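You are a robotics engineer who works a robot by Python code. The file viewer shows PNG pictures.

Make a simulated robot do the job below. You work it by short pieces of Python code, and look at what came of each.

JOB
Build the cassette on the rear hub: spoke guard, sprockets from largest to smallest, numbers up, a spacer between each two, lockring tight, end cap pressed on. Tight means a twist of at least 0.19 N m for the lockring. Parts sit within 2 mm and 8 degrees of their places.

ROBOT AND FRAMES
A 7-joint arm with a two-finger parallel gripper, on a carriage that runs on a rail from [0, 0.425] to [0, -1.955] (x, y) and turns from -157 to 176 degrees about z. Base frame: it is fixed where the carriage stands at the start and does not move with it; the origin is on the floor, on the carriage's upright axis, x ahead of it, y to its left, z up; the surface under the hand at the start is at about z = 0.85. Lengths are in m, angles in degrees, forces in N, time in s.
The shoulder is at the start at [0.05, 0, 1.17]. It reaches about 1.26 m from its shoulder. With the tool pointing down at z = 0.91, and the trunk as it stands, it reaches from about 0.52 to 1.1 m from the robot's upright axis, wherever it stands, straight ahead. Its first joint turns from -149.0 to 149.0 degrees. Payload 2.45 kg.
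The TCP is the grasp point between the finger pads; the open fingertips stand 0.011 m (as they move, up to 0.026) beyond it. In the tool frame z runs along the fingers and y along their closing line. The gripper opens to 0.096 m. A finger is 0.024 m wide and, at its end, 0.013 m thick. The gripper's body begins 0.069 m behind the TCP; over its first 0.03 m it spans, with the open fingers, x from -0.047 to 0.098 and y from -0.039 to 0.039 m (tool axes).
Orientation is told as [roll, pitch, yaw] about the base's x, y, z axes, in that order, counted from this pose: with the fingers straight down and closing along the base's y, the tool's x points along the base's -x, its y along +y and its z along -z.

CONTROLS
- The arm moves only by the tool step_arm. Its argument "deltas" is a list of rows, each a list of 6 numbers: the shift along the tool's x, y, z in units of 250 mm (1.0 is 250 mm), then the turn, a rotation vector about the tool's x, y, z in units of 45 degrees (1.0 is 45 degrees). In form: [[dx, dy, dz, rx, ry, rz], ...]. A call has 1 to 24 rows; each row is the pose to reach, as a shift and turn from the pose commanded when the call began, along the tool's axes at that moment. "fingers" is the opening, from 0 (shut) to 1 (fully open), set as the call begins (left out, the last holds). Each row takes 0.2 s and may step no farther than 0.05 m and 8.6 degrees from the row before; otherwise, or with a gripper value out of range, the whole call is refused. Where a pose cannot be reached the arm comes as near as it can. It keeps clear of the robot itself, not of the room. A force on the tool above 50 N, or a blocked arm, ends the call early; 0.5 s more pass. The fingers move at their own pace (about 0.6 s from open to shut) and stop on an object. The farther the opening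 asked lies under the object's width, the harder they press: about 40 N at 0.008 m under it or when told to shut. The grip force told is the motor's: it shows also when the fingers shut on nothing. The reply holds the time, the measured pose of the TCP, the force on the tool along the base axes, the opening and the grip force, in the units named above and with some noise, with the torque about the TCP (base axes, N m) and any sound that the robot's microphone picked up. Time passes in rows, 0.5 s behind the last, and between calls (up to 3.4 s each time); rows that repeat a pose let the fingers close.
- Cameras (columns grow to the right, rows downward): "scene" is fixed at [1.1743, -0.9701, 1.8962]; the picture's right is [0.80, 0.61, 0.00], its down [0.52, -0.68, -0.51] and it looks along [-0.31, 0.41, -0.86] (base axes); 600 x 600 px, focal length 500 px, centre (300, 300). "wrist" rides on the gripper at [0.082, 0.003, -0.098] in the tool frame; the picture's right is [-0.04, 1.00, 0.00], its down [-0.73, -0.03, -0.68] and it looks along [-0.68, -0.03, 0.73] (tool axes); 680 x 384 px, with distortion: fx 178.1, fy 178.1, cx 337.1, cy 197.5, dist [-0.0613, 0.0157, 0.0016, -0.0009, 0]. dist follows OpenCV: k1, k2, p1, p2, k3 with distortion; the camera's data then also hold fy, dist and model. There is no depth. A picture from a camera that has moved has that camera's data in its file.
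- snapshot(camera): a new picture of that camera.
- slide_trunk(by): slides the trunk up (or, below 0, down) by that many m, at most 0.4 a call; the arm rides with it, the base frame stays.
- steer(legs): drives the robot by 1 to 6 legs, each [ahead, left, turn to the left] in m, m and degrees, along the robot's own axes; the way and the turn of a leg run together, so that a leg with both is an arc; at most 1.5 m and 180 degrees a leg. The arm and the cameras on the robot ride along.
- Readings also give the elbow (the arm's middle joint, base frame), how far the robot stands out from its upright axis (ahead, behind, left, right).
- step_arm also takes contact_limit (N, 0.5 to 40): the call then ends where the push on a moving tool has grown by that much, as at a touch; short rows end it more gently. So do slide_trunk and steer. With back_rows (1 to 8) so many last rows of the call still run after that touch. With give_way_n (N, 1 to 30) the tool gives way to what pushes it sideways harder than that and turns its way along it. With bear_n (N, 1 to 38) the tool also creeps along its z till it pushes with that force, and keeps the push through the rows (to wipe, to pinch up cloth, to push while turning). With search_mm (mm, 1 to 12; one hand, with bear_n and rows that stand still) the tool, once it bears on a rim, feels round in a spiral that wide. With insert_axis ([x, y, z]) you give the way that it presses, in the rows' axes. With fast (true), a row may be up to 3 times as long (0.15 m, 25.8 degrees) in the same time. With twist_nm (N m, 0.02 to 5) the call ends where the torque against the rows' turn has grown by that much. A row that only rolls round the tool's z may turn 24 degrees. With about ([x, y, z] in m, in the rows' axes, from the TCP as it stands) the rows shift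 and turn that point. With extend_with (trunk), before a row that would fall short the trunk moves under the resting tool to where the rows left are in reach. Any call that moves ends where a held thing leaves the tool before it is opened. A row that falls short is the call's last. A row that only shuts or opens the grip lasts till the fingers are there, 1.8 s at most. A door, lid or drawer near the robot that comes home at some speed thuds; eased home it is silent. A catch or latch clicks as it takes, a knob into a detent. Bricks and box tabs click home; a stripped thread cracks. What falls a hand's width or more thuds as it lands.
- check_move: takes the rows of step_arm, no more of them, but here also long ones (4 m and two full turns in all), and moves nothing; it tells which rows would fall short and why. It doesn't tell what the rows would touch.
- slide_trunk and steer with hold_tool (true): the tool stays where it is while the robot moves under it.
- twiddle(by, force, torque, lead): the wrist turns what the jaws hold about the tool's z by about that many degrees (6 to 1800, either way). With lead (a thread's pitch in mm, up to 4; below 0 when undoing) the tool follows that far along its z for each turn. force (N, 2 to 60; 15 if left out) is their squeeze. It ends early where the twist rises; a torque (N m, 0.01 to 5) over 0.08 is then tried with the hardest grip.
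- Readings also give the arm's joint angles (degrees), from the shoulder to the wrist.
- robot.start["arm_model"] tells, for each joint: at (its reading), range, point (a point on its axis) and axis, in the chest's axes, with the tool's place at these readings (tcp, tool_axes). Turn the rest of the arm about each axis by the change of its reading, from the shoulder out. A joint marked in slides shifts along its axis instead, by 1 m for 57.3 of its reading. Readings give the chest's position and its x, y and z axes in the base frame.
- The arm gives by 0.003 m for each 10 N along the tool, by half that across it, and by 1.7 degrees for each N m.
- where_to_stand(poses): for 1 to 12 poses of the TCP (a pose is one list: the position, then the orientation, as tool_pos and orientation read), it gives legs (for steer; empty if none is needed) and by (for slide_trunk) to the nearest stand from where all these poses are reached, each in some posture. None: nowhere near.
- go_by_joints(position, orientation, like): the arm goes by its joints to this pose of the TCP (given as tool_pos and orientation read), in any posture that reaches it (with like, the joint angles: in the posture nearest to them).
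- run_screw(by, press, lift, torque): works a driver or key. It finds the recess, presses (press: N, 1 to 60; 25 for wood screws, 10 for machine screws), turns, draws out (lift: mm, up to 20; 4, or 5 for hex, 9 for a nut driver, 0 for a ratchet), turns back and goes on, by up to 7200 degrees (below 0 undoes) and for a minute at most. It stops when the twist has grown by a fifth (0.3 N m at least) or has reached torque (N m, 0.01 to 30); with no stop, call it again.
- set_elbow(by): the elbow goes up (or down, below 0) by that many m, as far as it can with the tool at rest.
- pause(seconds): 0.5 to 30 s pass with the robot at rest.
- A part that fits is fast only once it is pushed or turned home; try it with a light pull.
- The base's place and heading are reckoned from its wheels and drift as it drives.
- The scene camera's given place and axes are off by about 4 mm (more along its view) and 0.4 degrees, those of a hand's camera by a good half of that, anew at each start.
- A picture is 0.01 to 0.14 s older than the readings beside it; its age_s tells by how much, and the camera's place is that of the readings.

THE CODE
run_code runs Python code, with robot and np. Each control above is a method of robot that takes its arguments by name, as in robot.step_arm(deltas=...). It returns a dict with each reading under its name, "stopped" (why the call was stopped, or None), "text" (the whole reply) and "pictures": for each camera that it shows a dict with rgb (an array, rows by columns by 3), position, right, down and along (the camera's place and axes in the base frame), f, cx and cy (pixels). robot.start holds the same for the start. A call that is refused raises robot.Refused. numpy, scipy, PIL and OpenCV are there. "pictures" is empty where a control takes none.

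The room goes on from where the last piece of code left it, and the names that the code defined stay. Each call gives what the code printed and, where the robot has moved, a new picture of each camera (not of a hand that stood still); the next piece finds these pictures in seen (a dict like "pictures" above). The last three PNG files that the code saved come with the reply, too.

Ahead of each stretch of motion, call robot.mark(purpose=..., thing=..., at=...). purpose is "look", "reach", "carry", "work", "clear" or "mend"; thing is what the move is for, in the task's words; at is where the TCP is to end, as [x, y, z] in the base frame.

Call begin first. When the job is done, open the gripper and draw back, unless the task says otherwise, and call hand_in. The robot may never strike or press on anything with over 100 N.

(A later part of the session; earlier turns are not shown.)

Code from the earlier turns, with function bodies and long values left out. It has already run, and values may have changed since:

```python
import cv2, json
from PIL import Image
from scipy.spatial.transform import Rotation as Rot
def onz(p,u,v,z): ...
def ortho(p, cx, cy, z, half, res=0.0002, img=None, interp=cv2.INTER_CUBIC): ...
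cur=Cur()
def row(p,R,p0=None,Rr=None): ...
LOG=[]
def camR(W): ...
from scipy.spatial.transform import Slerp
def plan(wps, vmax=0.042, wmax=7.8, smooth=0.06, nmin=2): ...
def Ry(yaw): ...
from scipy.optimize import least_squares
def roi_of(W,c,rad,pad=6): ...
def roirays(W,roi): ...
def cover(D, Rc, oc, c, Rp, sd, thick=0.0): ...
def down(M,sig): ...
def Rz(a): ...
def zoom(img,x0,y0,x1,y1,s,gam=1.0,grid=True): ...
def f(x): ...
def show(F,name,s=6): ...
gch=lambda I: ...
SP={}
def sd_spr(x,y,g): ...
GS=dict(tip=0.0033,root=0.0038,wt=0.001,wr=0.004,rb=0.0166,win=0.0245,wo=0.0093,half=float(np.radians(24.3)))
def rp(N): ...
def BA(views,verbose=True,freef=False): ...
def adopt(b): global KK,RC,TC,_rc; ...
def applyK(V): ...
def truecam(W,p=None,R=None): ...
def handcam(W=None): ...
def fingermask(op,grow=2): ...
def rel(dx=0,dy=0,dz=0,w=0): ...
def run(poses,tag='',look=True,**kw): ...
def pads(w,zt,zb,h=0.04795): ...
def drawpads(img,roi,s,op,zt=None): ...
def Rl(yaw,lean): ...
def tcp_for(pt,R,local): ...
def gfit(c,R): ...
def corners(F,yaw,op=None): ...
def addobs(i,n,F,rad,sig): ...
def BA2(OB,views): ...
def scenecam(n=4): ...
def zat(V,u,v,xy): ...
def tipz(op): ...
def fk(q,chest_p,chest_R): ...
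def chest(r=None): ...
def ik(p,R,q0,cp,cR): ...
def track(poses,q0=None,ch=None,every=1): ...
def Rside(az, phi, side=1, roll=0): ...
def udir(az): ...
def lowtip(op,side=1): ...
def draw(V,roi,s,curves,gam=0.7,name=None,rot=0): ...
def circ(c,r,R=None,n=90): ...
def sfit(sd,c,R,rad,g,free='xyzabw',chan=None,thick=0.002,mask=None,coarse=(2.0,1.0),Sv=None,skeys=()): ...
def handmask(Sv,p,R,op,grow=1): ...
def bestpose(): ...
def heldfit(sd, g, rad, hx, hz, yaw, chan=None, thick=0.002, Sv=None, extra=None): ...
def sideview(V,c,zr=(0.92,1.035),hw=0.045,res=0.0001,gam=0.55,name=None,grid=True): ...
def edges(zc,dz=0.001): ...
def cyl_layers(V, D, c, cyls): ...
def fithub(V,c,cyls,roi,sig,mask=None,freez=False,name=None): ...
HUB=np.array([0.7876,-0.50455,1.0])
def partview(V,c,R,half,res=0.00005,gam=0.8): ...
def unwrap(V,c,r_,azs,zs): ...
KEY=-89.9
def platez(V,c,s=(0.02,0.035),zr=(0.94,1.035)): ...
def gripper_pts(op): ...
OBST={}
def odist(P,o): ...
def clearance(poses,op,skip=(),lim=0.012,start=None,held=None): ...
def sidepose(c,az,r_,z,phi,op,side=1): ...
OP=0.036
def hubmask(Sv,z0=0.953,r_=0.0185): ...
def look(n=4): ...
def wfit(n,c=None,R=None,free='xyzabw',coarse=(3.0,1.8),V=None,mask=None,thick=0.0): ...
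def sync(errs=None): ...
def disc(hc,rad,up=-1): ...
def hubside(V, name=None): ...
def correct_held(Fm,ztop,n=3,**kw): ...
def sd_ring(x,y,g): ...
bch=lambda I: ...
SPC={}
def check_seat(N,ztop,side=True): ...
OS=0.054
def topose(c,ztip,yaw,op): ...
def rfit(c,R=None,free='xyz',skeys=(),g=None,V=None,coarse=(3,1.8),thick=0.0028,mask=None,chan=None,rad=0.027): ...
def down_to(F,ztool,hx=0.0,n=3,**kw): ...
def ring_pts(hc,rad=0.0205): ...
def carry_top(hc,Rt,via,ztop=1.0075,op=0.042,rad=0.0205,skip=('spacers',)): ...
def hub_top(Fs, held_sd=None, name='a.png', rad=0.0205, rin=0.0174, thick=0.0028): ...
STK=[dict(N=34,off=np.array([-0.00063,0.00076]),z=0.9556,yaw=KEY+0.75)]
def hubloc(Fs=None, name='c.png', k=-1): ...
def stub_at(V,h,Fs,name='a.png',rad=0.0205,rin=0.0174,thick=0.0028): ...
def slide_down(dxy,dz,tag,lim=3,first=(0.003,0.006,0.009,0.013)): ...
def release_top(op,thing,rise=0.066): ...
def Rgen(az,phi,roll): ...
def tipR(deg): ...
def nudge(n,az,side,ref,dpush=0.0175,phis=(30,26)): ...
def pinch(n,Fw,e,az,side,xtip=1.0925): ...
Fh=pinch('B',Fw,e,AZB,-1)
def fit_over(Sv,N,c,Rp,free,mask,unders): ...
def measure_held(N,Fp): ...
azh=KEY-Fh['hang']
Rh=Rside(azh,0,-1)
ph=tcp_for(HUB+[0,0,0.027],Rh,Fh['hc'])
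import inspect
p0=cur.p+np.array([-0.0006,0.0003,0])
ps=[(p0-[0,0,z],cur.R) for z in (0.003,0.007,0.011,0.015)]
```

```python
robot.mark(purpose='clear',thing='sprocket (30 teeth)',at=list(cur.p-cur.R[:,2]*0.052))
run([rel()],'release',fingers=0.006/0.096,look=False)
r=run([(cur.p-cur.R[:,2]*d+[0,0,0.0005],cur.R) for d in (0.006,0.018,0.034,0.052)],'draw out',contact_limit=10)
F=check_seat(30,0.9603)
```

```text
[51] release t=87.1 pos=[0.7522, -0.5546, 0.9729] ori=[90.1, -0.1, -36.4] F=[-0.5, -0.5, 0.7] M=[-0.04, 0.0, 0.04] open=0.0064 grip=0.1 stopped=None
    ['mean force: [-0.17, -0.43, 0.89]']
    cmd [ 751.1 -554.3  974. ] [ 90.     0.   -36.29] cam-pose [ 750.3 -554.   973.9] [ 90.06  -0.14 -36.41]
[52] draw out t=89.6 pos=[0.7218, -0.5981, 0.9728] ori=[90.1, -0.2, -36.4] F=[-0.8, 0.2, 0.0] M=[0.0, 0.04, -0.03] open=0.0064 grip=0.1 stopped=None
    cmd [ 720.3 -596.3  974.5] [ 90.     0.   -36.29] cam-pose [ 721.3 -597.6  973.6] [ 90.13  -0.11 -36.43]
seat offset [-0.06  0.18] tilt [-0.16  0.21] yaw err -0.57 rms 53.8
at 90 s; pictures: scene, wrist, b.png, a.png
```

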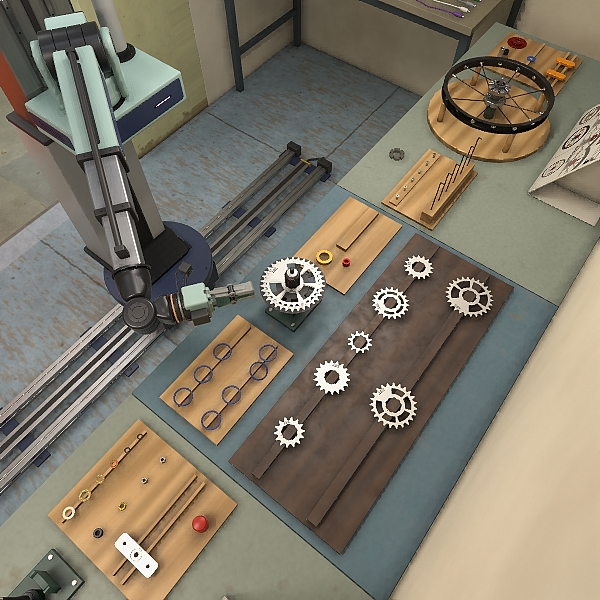

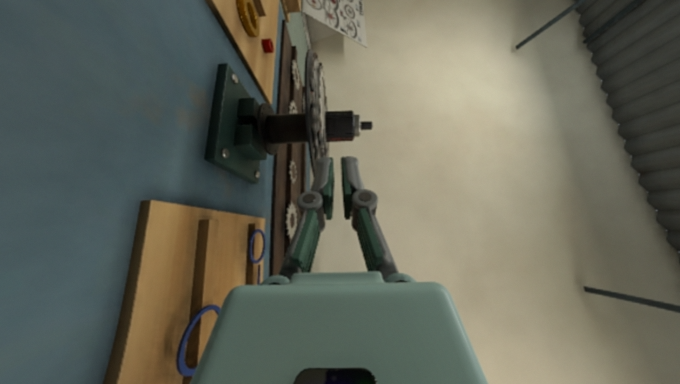

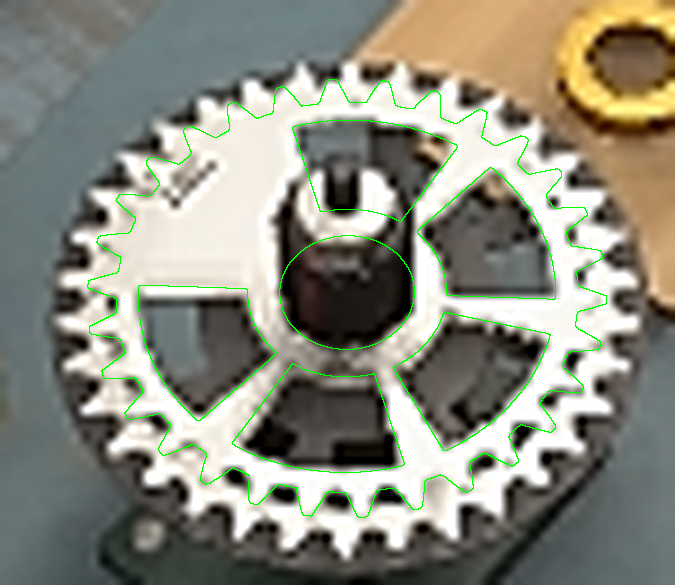

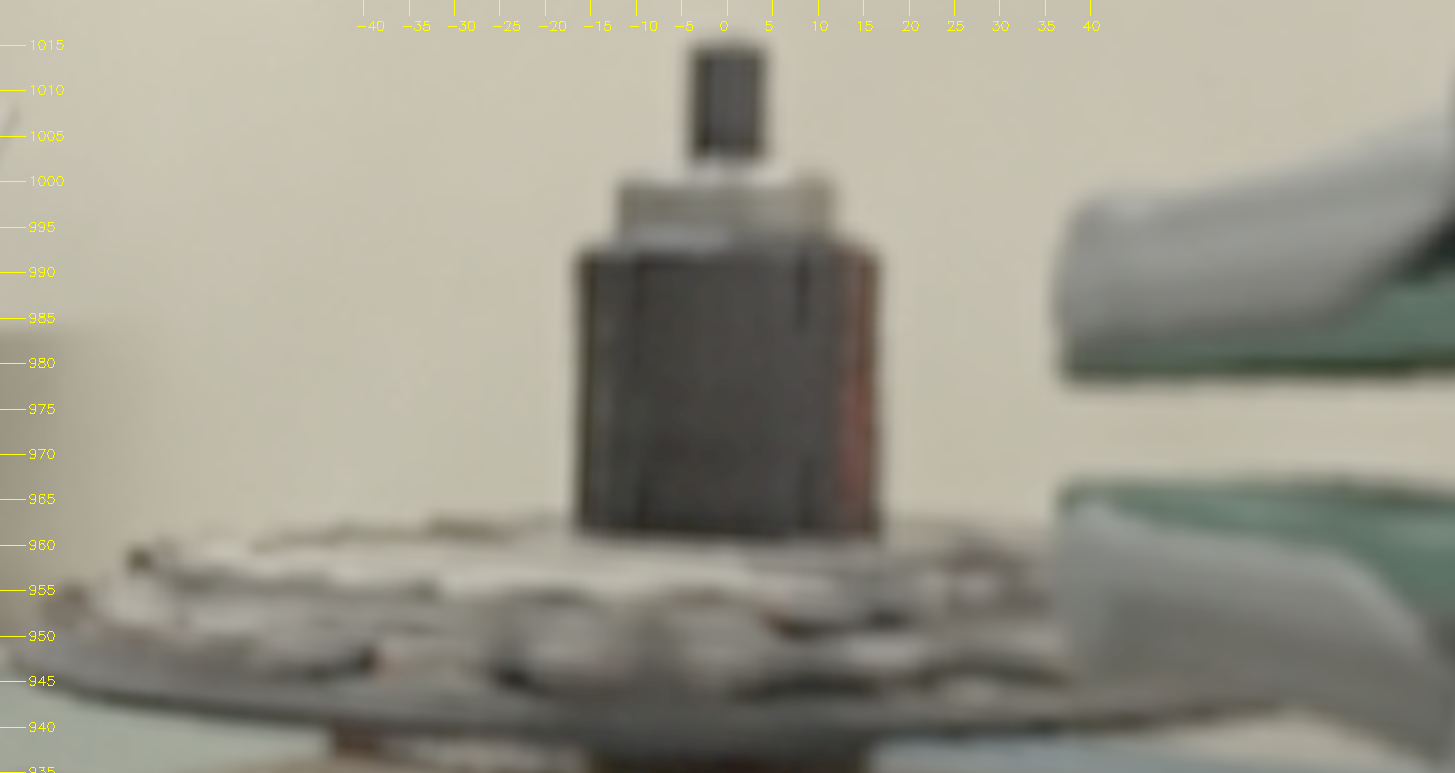

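```python
STK.append(dict(N=30,off=(F['c']-HUB)[:2],z=0.9603,yaw=F['ori'][2]))
OBST['stack2']=('c',HUB[:2],0.064,0.956,0.9605)
print(cur.r['joint angles']); print(SPC)
c=np.array(SPC['n2']) if not isinstance(SPC['n2'],dict) else SPC['n2']['c']
p00,R00=cur.p.copy(),cur.R.copy()
for ya,yb in [(-60,0),(60,85)]:
    cur.p,cur.R=p00.copy(),R00.copy()
    a=topose(c,0.888,ya,OS)
    ps1=plan([(cur.p-cur.R[:,2]*0.03+[0,0,0.02],Slerp([0,1],Rot.from_matrix([cur.R,a[1]]))(0.2).as_matrix()),(a[0]+[0,0.01,0.04],Slerp([0,1],Rot.from_matrix([cur.R,a[1]]))(0.85).as_matrix()),a])
    clearance(ps1,OS); print(len(ps1)); q=track(ps1,every=4)
    cur.p,cur.R=a
    b=(HUB+[0,0,0.03],Ry(yb)); ps2=plan([(a[0]+[0,0,0.1],a[1]),b]); q=track(ps2,q,every=20)
    cur.p,cur.R=b
    e=sidepose(SP['C']['c'],0,rp(26)+0.011,0.879,31,OP,1); ps3=plan([e]); print(len(ps3)); q=track(ps3,q,every=4)
cur.p,cur.R=p00.copy(),R00.copy()
```

```text
[33.4, 73.3, 6.5, 6.3, 90.8, -87.8, -16.9]
{'n1': array([ 0.7439, -0.6418,  0.873 ]), 'n2': array([ 0.7403, -0.7014,  0.873 ]), 'n3': array([ 0.7435, -0.7671,  0.873 ]), 'n4': array([ 0.7452, -0.8312,  0.873 ]), 'f1': array([ 0.8233, -0.6416,  0.873 ]), 'f2': array([ 0.8355, -0.6883,  0.873 ]), 'f3': array([ 0.8237, -0.7646,  0.873 ]), 'f4': array([ 0.8273, -0.832 ,  0.873 ])}
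clearance: {}
14
0 [ 0.718 -0.6    0.977] [ 34.  74.   6.   6.  88. -87. -15.] wrist [ 0.588 -0.773  0.987]
4 [ 0.711 -0.635  0.986] [ 34.  83.   6.   6.  60. -81.   3.] wrist [ 0.587 -0.776  1.094]
8 [ 0.729 -0.671  0.964] [ 29.  88.   7.   7.  30. -81.  21.] wrist [ 0.652 -0.749  1.151]
12 [ 0.74  -0.699  0.92 ] [ 23.  87.   8.   8.   2. -86.  36.] wrist [ 0.733 -0.706  1.136]
13 [ 0.74  -0.701  0.912] [ 23.  87.   8.   8.  -0. -87.  37.] wrist [ 0.74  -0.701  1.129]
0 [ 0.74  -0.701  0.925] [ 23.  88.   8.   8.  -0. -88.  37.] wrist [ 0.74  -0.701  1.142]
12 [ 0.788 -0.505  1.03 ] [  7.  96.   8.   8.  -0. -96.  -8.] wrist [ 0.788 -0.505  1.247]
16
0 [ 0.794 -0.498  1.027] [  6.  96.   8.   8.  -1. -94.  -9.] wrist [ 0.789 -0.494  1.244]
4 [ 0.859 -0.426  0.995] [ -2.  92.   8.   8. -11. -77. -21.] wrist [ 0.8   -0.388  1.2  ]
8 [ 0.927 -0.351  0.961] [ -8.  87.   9.   9. -20. -57. -34.] wrist [ 0.808 -0.305  1.136]
12 [ 0.996 -0.276  0.926] [-12.  82.  10.  10. -26. -35. -48.] wrist [ 0.828 -0.253  1.061]
15 [ 1.033 -0.235  0.908] [-13.  80.  11.  11. -27. -23. -59.] wrist [ 0.847 -0.235  1.02 ]
clearance: {}
18
0 [ 0.718 -0.599  0.977] [ 34.  74.   6.   6.  89. -89. -17.] wrist [ 0.595 -0.777  0.982]
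4 [ 0.706 -0.626  0.991] [  35.   82.    8.    8.   68. -101.  -30.] wrist [ 0.636 -0.818  1.063]
8 [ 0.72  -0.653  0.975] [  32.   86.    9.    9.   45. -105.  -48.] wrist [ 0.698 -0.814  1.118]
12 [ 0.734 -0.68   0.959] [  27.   89.    9.    9.   22. -101.  -67.] wrist [ 0.738 -0.772  1.155]
16 [ 0.74  -0.7    0.918] [ 23.  87.   8.   8.   2. -89. -82.] wrist [ 0.742 -0.708  1.134]
17 [ 0.74  -0.701  0.912] [ 23.  87.   8.   8.  -0. -87. -83.] wrist [ 0.74  -0.701  1.129]
0 [ 0.74  -0.701  0.925] [ 23.  88.   8.   8.  -0. -88. -83.] wrist [ 0.74  -0.701  1.142]
9 [ 0.788 -0.505  1.03 ] [  7.  96.   8.   8.  -0. -96. -93.] wrist [ 0.788 -0.505  1.247]
12
0 [ 0.796 -0.495  1.026] [  6.  96.   8.   8.   0. -94. -92.] wrist [ 0.788 -0.495  1.242]
4 [ 0.886 -0.396  0.981] [ -1.  91.   8.   8.  -1. -67. -86.] wrist [ 0.799 -0.394  1.179]
8 [ 0.982 -0.291  0.934] [ -9.  84.   9.   9. -11. -38. -75.] wrist [ 0.824 -0.29   1.082]
11 [ 1.033 -0.235  0.908] [-13.  80.  11.  11. -27. -23. -59.] wrist [ 0.847 -0.235  1.02 ]
at 90 s; pictures: none, as the robot has not moved
```

```python
def mid(Ra,Rb,t): return Slerp([0,1],Rot.from_matrix([Ra,Rb]))(t).as_matrix()
c=SPC['n2']; a=topose(c,0.888,62,OS)
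ps1=plan([(cur.p-cur.R[:,2]*0.028+[0,-0.012,0.018],mid(cur.R,a[1],0.2)),(a[0]+[0,0.008,0.035],mid(cur.R,a[1],0.85)),a])
clearance(ps1,OS,lim=0.02)
robot.mark(purpose='reach',thing='spacer',at=list(a[0]-[0,0,0.018]))
run(ps1[:2],'away',look=False) if False else None
```

```text
clearance: {'finger-spacers': (np.float64(14.0), 18), 'finger-guard': (np.float64(15.7), 0), 'finger-stack': (np.float64(19.1), 0)}
at 90 s; pictures: none, as the robot has not moved
```

```python
r=run(ps1,'to spacer n2',fingers=OS/0.096)
Fa=rfit(c); show(Fa,'a.png',8)
```

```text
[53] to spacer n2 t=93.9 pos=[0.7406, -0.7013, 0.9102] ori=[0.0, -0.3, 62.2] F=[0.0, -0.1, 0.4] M=[0.01, 0.0, 0.01] open=0.0542 grip=0.1 stopped=None
    cmd [ 740.3 -701.4  912.2] [ 0.  0. 62.] cam-pose [ 740.  -700.4  910.3] [ 0.12 -0.3  62.09]
 [ 737.81 -703.1   872.07] [0. 0. 0.] rms 2.74 {'ro': 20.5, 'ri': 17.4}
   in hand [ 3.6   0.57 38.23]
at 94 s; pictures: scene, wrist, a.png
```

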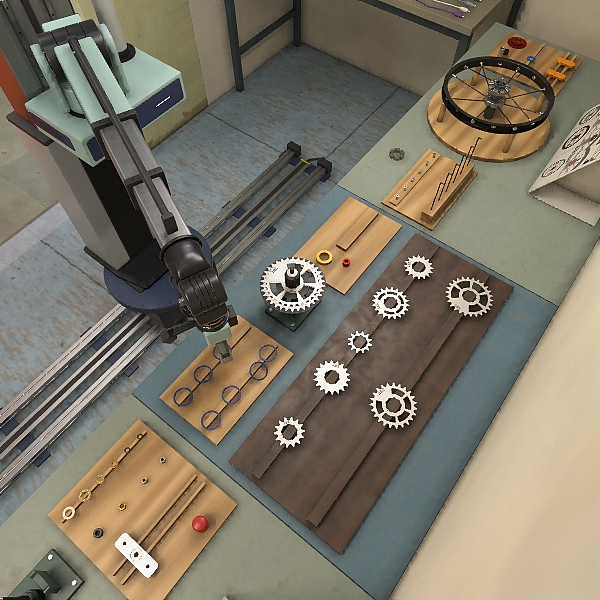

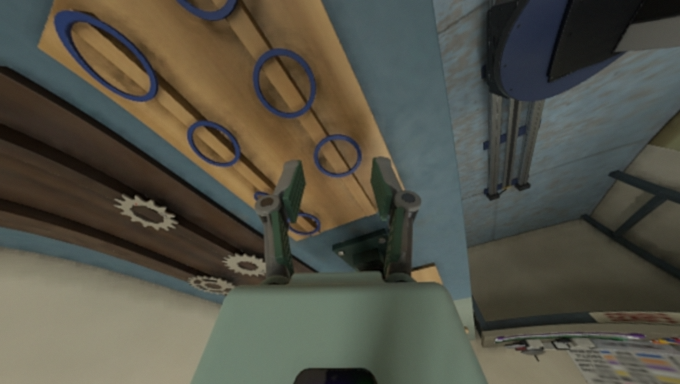

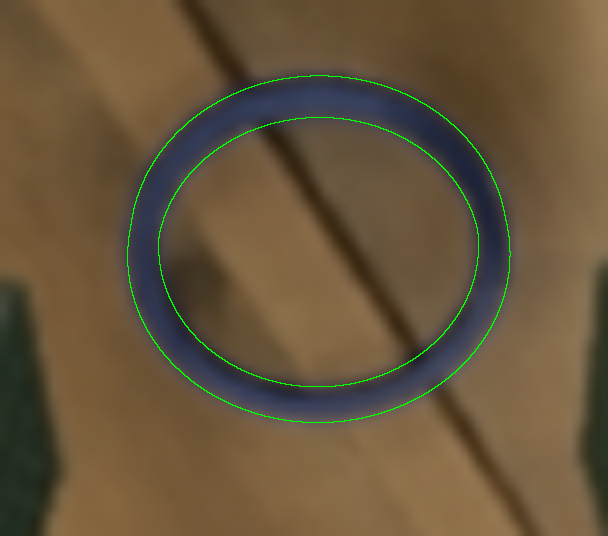

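```python
r=down_to(Fa,0.0215)
r=run([rel()],'grip',fingers=0.036/0.096)
V=truecam(cur.W); Fs=rfit(V['tp']+V['tR']@[0,0,0.0215],free='xyzab'); show(Fs,'a.png',8)
print(np.degrees(Rot.from_matrix(Fs['hR']@np.linalg.inv(V['tR'].T)).as_rotvec()))
```

```text
[54] down round part t=94.8 pos=[0.7383, -0.7043, 0.8936] ori=[-0.1, -0.4, 62.0] F=[0.1, 0.4, -0.7] M=[0.0, -0.01, -0.01] open=0.0542 grip=0.0 stopped=None
    cmd [ 738.1 -704.3  895.5] [ 0.  0. 62.] cam-pose [ 739.4 -702.9  892.7] [ 0.04 -0.31 61.99]
[55] grip t=95.4 pos=[0.7385, -0.7031, 0.8961] ori=[-0.1, -0.4, 62.0] F=[-1.1, -0.6, 4.4] M=[0.02, 0.02, -0.01] open=0.0367 grip=0.9 stopped=None
    ['mean force: [-0.21, 0.0, 2.28]']
    cmd [ 738.1 -704.3  895.5] [ 0.  0. 62.] cam-pose [ 738.5 -702.5  894.9] [-0.05 -0.3  62.14]
 [ 737.12 -702.49  870.94] [ 0.66 -3.09 -0.02] rms 2.87 {'ro': 20.5, 'ri': 17.4}
   in hand [ 0.77  1.25 23.99]
[ 2.4207 -2.0263 -0.011 ]
at 95 s; pictures: scene, wrist, a.png
```

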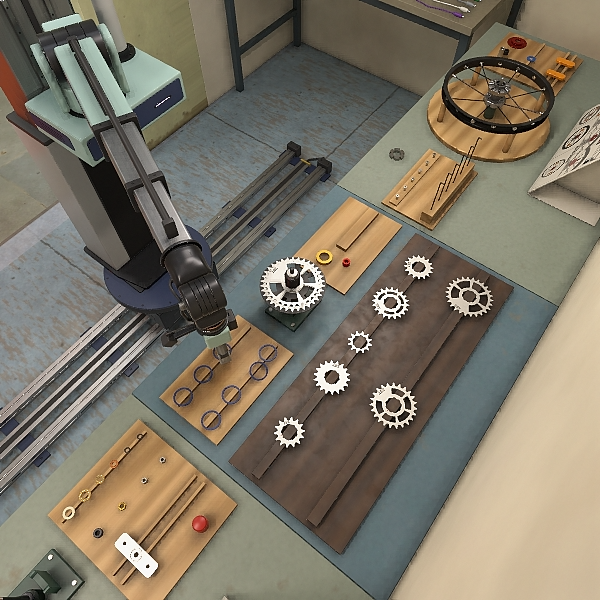

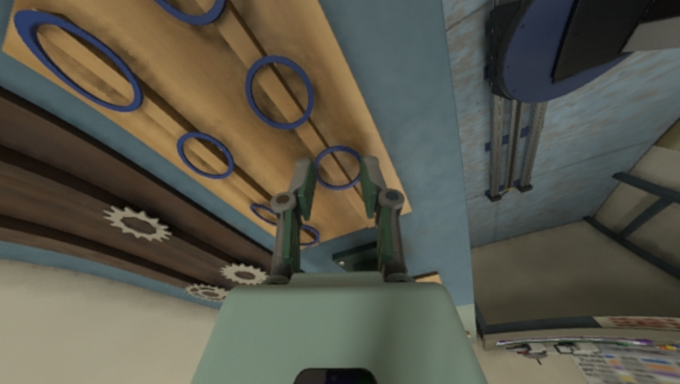

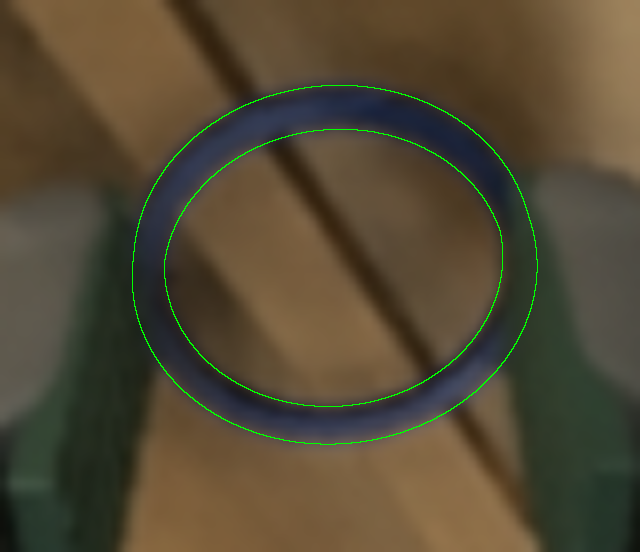

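```python
print([(i,w['tag'],w['opening']) for i,w in enumerate(LOG)][36:])
ims=[]
gi=[i for i,w in enumerate(LOG) if 0.040<w['opening']<0.044]
print(gi)
for i in [54,55]+gi[-3:-2]:
    ims.append(zoom(LOG[i]['rgb'],280,135,400,225,8,0.6))
Image.fromarray(np.vstack(ims[:2])).save('a.png'); Image.fromarray(ims[2]).save('b.png')
for i in (54,55):
    V=truecam(LOG[i]); F_=rfit(Fa['c'],free='xyzab',V=V)
Sv=scenecam(); Image.fromarray(zoom(Sv['rgb'],190,320,290,400,9,0.8)).save('c.png')
```

```text
[(36, 'down round part', 0.0537), (37, 'grip spacer', 0.042), (38, 'spacer over hub', 0.042), (39, 'centre spacer', 0.042), (40, 'spacer down', 0.042), (41, 'spacer down', 0.042), (42, 'release', 0.0509), (43, 'rise', 0.0509), (44, 'before 30T', 0.0361), (45, 'nudge', 0.0361), (46, 'slide in', 0.0361), (47, 'pinch', 0.002), (48, '30T over hub', 0.002), (49, 'onto splines', 0.002), (50, 'lower 30T', 0.002), (51, 'release', 0.0064), (52, 'draw out', 0.0064), (53, 'to spacer n2', 0.0542), (54, 'down round part', 0.0542), (55, 'grip', 0.0367)]
[37, 38, 39, 40, 41]
 [ 738.39 -703.59  871.24] [ 0.24 -0.11 -0.  ] rms 2.85 {'ro': 20.5, 'ri': 17.4}
   in hand [ 1.21  0.6  21.49]
 [ 737.11 -702.49  870.95] [ 0.66 -3.08 -0.02] rms 2.87 {'ro': 20.5, 'ri': 17.4}
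   in hand [ 0.77  1.25 23.99]
at 95 s; pictures: a.png, b.png, c.png
```

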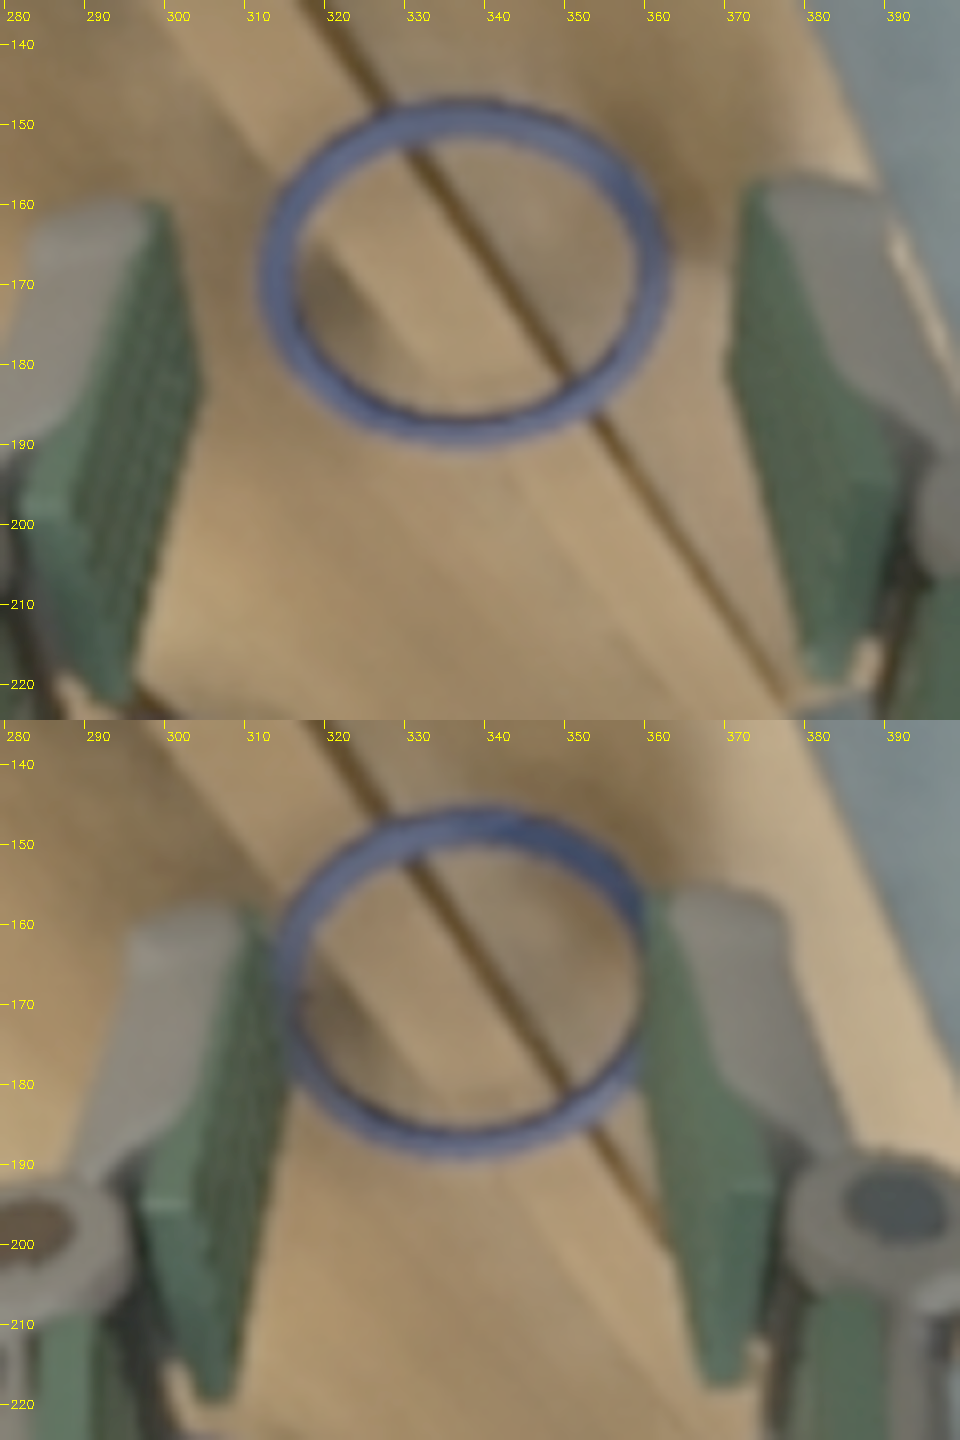

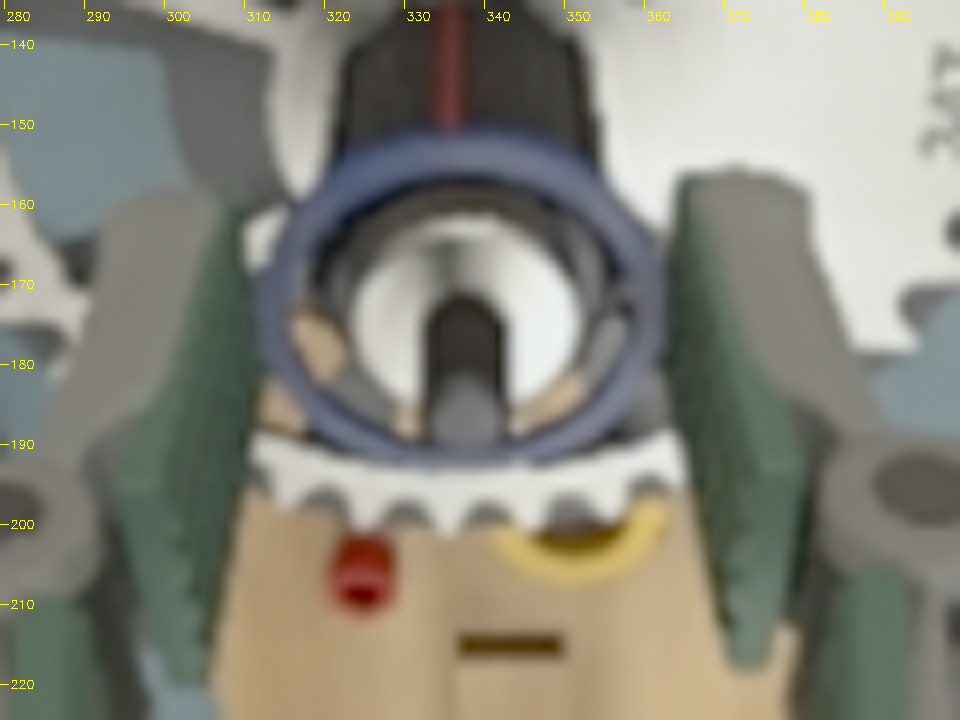

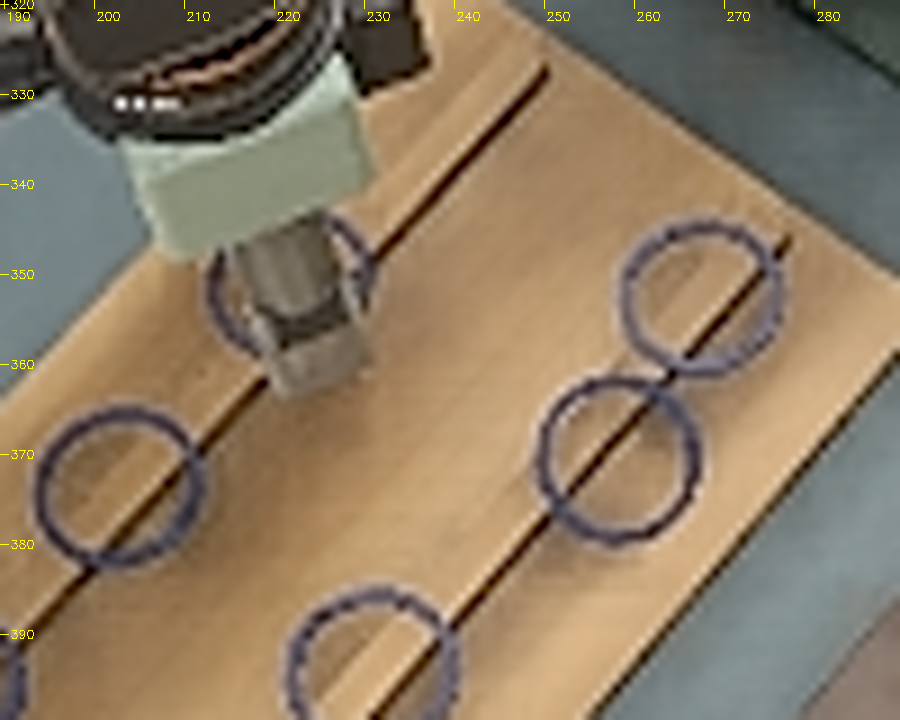

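```python
for i in (36,37,38):
    V=truecam(LOG[i]); print(i,LOG[i]['p'],V['tp']); F_=rfit(V['tp']+V['tR']@[0,0,0.0215],free='xyzab',V=V)
V=truecam(LOG[54]); F_=rfit(Fa['c'],free='xyz',V=V)
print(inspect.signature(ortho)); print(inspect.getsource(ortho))
for uv in [(323,143),(337,162),(360,195),(311,152),(323,168),(345,198)]:
    print(uv,(onz(V,np.array(uv,float),F_['c'][2]-0.0027)*1000).round(1))
print(tipz(0.0367),tipz(0.042),tipz(0.054))
```

```text
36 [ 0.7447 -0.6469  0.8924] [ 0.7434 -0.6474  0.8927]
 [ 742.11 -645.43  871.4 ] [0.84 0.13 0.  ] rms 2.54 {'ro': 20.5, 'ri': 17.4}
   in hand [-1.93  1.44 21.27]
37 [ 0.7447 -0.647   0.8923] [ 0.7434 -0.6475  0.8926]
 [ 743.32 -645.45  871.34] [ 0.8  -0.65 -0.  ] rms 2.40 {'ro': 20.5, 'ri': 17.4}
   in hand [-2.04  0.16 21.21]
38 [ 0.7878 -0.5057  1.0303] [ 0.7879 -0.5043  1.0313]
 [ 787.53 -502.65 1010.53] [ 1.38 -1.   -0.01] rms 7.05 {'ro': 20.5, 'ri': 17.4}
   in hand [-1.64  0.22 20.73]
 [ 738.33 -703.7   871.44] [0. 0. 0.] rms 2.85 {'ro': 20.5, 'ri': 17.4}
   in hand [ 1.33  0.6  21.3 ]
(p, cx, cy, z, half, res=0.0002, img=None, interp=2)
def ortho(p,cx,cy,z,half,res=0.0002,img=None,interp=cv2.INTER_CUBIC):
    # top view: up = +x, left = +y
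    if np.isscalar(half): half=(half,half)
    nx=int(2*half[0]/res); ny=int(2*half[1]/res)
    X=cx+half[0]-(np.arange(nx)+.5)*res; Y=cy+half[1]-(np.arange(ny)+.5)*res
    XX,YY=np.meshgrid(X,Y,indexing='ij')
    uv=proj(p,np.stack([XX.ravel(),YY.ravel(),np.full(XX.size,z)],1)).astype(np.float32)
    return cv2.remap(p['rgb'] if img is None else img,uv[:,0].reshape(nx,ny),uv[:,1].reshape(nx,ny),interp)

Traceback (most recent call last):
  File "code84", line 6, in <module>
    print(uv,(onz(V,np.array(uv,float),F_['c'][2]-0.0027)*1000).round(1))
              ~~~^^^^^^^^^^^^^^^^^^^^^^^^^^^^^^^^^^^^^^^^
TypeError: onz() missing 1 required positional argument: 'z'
at 95 s; pictures: none, as the robot has not moved
```

```python
robot.mark(purpose='mend',thing='spacer',at=list(cur.p-[0,0,0.003]))
r=run([(cur.p+[0,0,0.005],cur.R)],'off the ring')
Fa=rfit(Fa['c'],free='xyzab'); show(Fa,'a.png',8)
```

```text
[56] off the ring t=96.1 pos=[0.7397, -0.7042, 0.8992] ori=[-0.1, -0.4, 62.0] F=[-0.1, 0.1, 0.7] M=[0.0, 0.02, 0.01] open=0.0367 grip=0.1 stopped=None
    cmd [ 738.1 -704.3  900.5] [ 0.  0. 62.] cam-pose [ 738.3 -704.8  899.1] [-0.02 -0.29 62.07]
 [ 736.48 -704.13  871.22] [ 0.66 -0.03 -0.  ] rms 2.80 {'ro': 20.5, 'ri': 17.4}
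   in hand [ 0.37  1.96 27.89]
at 96 s; pictures: scene, wrist, a.png
```

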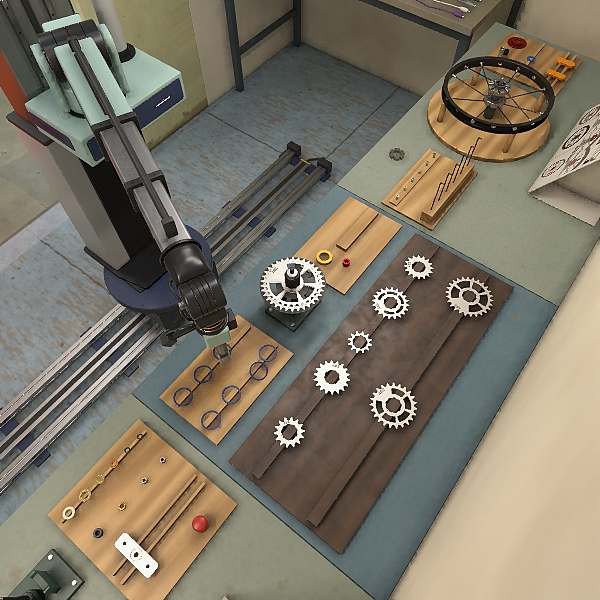

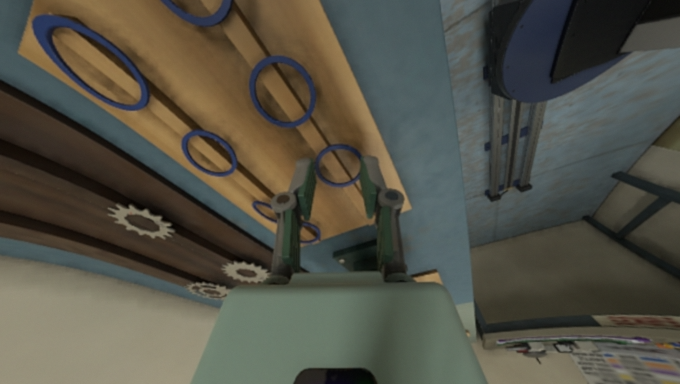

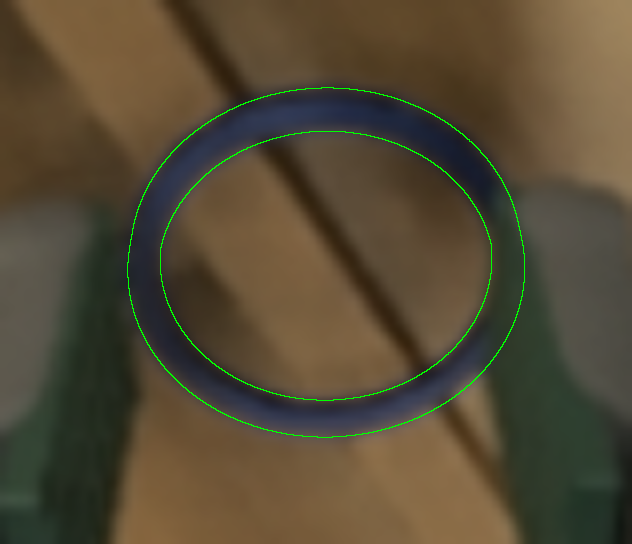

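```python
d=(Fa['hc']-[0,0,0.0185])*1000; d[1]-=0.8
ps=[rel(d[0]*a,d[1]*a,d[2]*b,w) for a,b,w in [(0.5,0,7),(1,0.1,14),(1,0.55,20),(1,1,20)]]
r=run(ps,'down round part',fingers=OS/0.096)
V=truecam(cur.W); F_=rfit(V['tp']+V['tR']@[0,0,0.0185],free='xyzab')
if abs(F_['hc'][2]-0.0185)<0.0015 and abs(F_['ori'][:2]).max()<3:
    r=run([rel()],'grip',fingers=0.036/0.096)
    V=truecam(cur.W); Fs=rfit(V['tp']+V['tR']@[0,0,0.0185],free='xyzab'); show(Fs,'a.png',8)
```

```text
[57] down round part t=97.2 pos=[0.7369, -0.706, 0.8893] ori=[0.0, -0.4, 81.8] F=[-0.6, -0.2, -0.6] M=[0.01, -0.01, 0.02] open=0.0546 grip=0.1 stopped=None
    cmd [ 736.9 -704.1  891.1] [ 0.  0. 82.] cam-pose [ 736.7 -705.8  890.3] [-0.05 -0.39 81.9 ]
 [ 738.3  -704.06  871.45] [0.96 0.05 0.  ] rms 2.89 {'ro': 20.5, 'ri': 17.4}
   in hand [-1.82 -1.33 18.82]
[58] grip t=98.0 pos=[0.737, -0.7058, 0.8892] ori=[-0.1, -0.4, 81.8] F=[0.6, 0.5, 0.9] M=[0.02, 0.03, -0.02] open=0.0418 grip=23.7 stopped=None
    ['mean force: [0.04, 0.2, 0.23]']
    cmd [ 736.9 -704.1  891.1] [ 0.  0. 82.] cam-pose [ 736.7 -705.6  890.2] [-0.06 -0.39 81.9 ]
 [ 736.83 -703.9   871.37] [ 0.76 -0.18 -0.  ] rms 2.80 {'ro': 20.5, 'ri': 17.4}
   in hand [-1.57  0.15 18.8 ]
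at 98 s; pictures: scene, wrist, a.png
```

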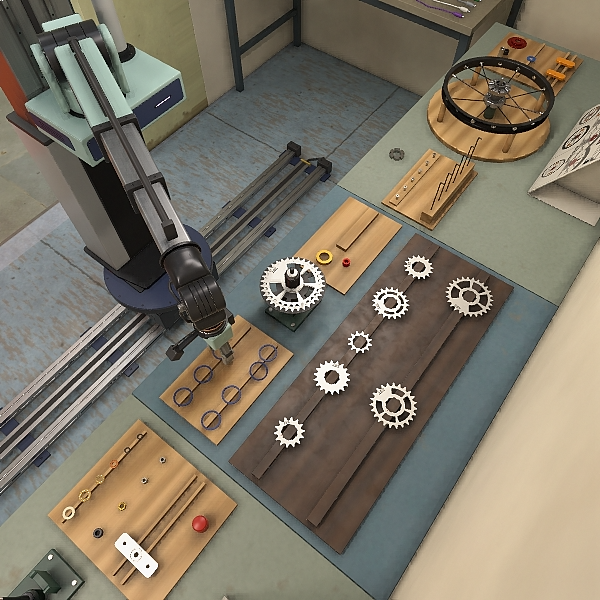

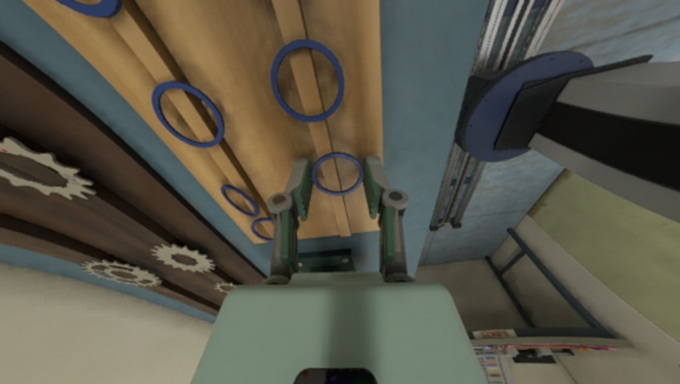

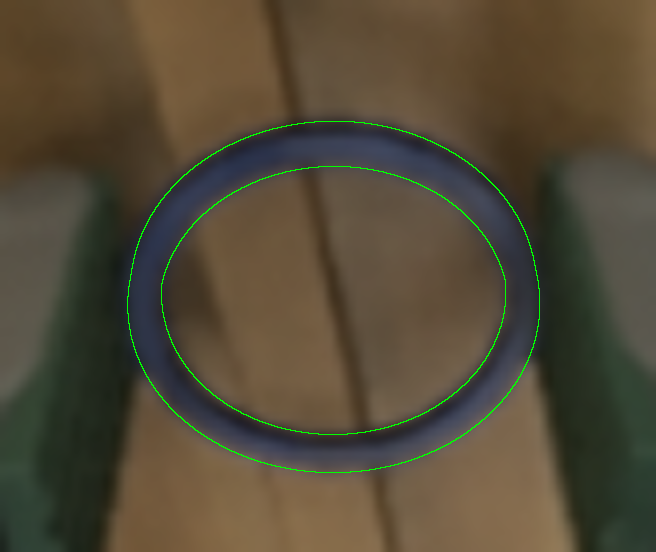

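```python
ps,ph=carry_top(Fs['hc'],Ry(88),[(cur.p+[0,0,0.035],cur.R),(cur.p+[0.01,0.045,0.14],Ry(85))])
robot.mark(purpose='carry',thing='spacer',at=list(ph-[0,0,0.04]))
r=run(ps,'spacer over hub')
V=truecam(cur.W); Fs2=rfit(V['tp']+V['tR']@Fs['hc'],V['tR']@Fs['hR'],free='xyz'); show(Fs2,'a.png',8)
V,h=hubloc(Fs); c=V['tp']+V['tR']@Fs['hc']; print('ring - hub',((c-h)*1000).round(2))
```

```text
clearance: {'finger-hub': (np.float64(3.4), 12), 'held-hub': (np.float64(5.4), 12), 'finger-board3': (np.float64(10.2), 0)}
[59] spacer over hub t=101.0 pos=[0.788, -0.5071, 1.0257] ori=[-0.4, -0.2, 87.9] F=[0.5, 0.3, -0.8] M=[0.0, -0.05, -0.01] open=0.0418 grip=23.3 stopped=None
    cmd [ 787.7 -506.1 1026.3] [ 0.  0. 88.] cam-pose [ 788.9 -505.9 1025.4] [-0.35 -0.14 87.9 ]
 [ 788.93 -504.38 1007.14] [ 0.47 -0.43  6.  ] rms 6.65 {'ro': 20.5, 'ri': 17.4}
   in hand [-1.43  0.14 18.28]
stack in view [ 0.48 -1.15  0.46] yaw 0.01 rms 12.7
ring - hub [0.84 1.46 6.16]
at 101 s; pictures: scene, wrist, a.png, c.png
```

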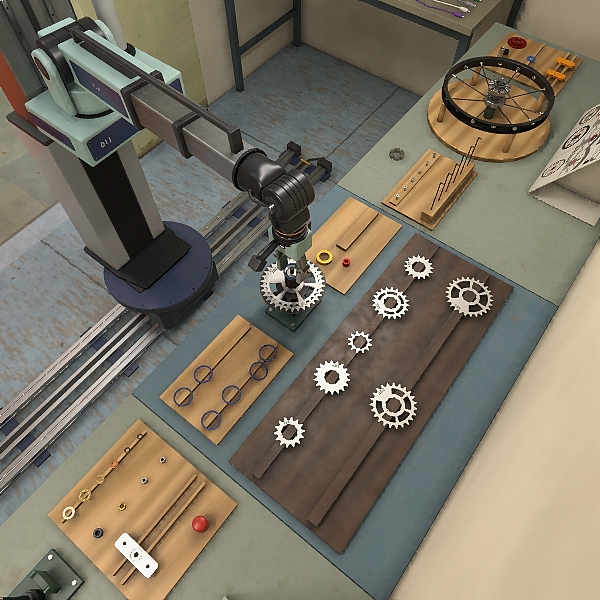

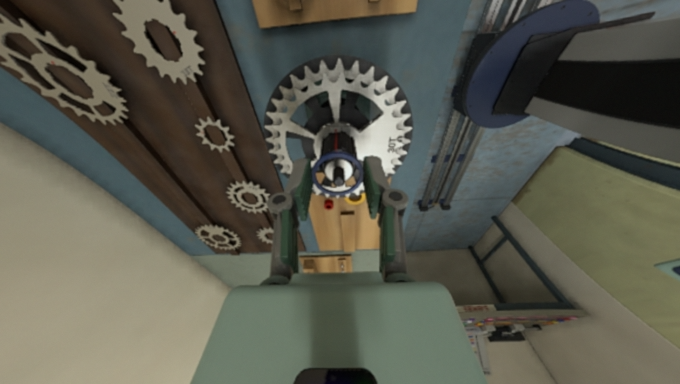

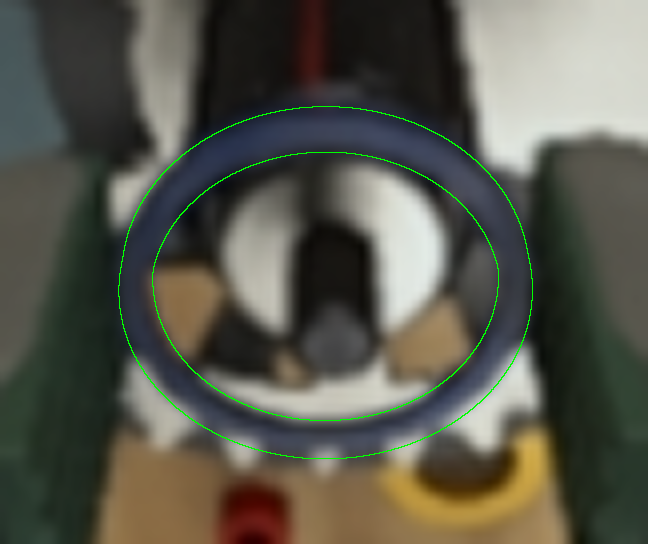

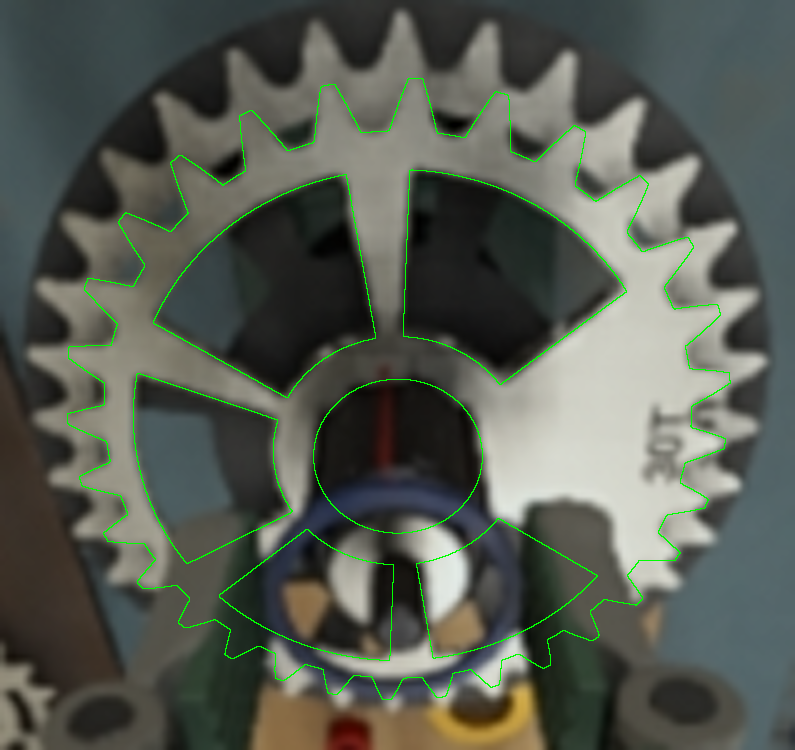

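```python
def ringoff(Fs,name='c.png'):
    V,h=hubloc(Fs,name); c=V['tp']+V['tR']@Fs['hc']; d=c-h; print('ring - hub',(d*1000).round(2)); return V,h,d
d=c-h
r=run([(cur.p-np.r_[d[:2],0.003],cur.R),(cur.p-np.r_[d[:2],d[2]+0.002],cur.R)],'centre spacer')
V,h,d=ringoff(Fs)
if np.linalg.norm(d[:2])<0.0012:
    gap=V['tp'][2]-tipz(0.042)-(h[2]-1)-STK[-1]['z']; print('gap',gap)
    r=slide_down(-d[:2]*0.8,gap-0.001,'spacer down',lim=6)
    V,h,d=ringoff(Fs); print('gap',V['tp'][2]-tipz(0.042)-(h[2]-1)-STK[-1]['z'])
```

```text
[60] centre spacer t=101.8 pos=[0.7878, -0.5101, 1.0171] ori=[-0.4, -0.2, 87.9] F=[0.0, -0.4, -0.3] M=[0.01, 0.02, -0.05] open=0.0418 grip=23.7 stopped=None
    cmd [ 786.8 -507.6 1018.1] [ 0.  0. 88.] cam-pose [ 786.7 -509.3 1016.9] [-0.24 -0.22 87.88]
stack in view [-0.58 -1.36  1.09] yaw 0.09 rms 12.8
ring - hub [-0.28 -1.74 -2.95]
at 102 s; pictures: scene, wrist, c.png
```

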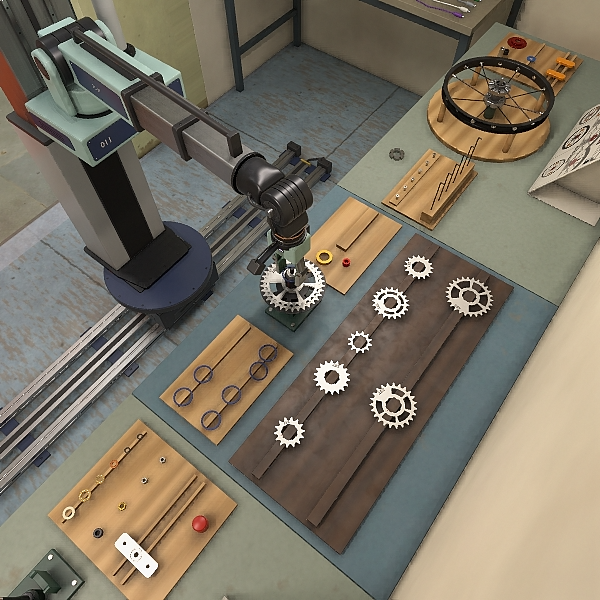

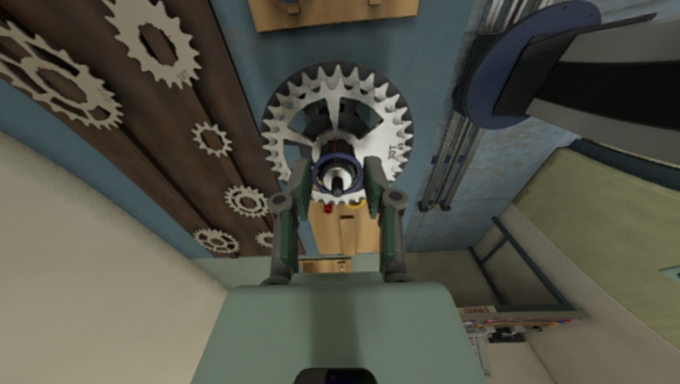

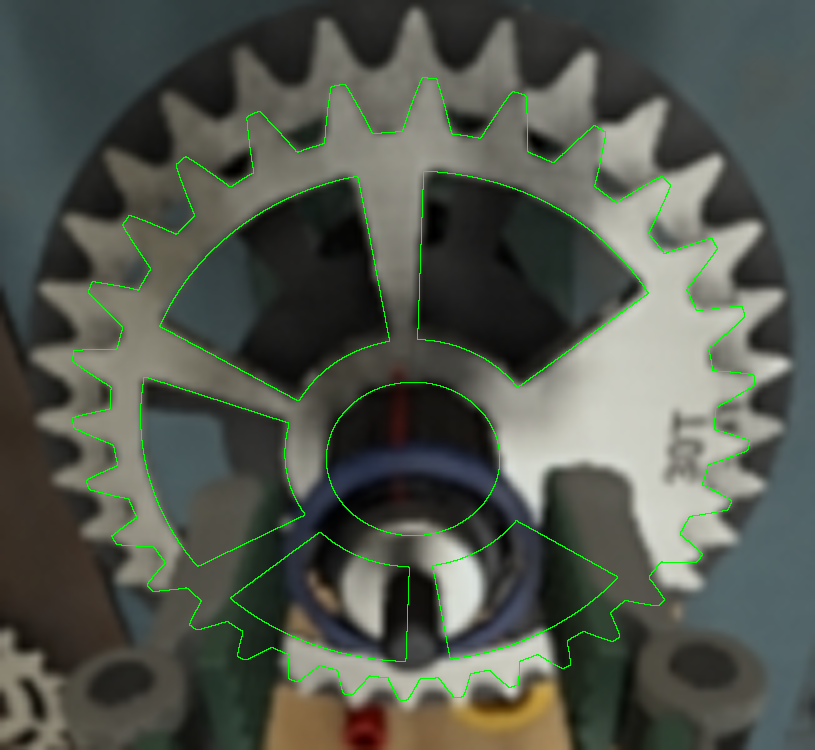

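```python
gap=V['tp'][2]-tipz(0.042)-(h[2]-1)-STK[-1]['z']; print('gap',gap)
r=slide_down(-d[:2]*0.75,gap-0.001,'spacer down',lim=6,first=(0.0005,0.003,0.006,0.010))
V,h,d=ringoff(Fs); print('gap',V['tp'][2]-tipz(0.042)-(h[2]-1)-STK[-1]['z'])
Fs2=rfit(V['tp']+V['tR']@Fs['hc'],V['tR']@Fs['hR'],free='xyz'); show(Fs2,'a.png',8)
```

```text
gap 0.029644134866884886
[61] spacer down t=103.9 pos=[0.7883, -0.5084, 0.9881] ori=[-0.4, -0.1, 87.9] F=[1.9, -2.3, 0.0] M=[-0.06, -0.06, -0.05] open=0.0418 grip=23.5 stopped=None
    cmd [ 787.1 -506.3  989.5] [ 0.  0. 88.] cam-pose [ 786.8 -507.5  990.2] [-0.46 -0.09 87.97]
stack in view [-0.43 -1.84  2.29] yaw 0.13 rms 10.9
ring - hub [ -0.31   0.46 -30.93]
gap 0.0016685875838119424
 [ 786.94 -502.34  964.65] [ 0.41 -0.53  6.07] rms 3.00 {'ro': 20.5, 'ri': 17.4}
   in hand [-5.15  0.24 25.52]
at 104 s; pictures: scene, wrist, c.png, a.png
```

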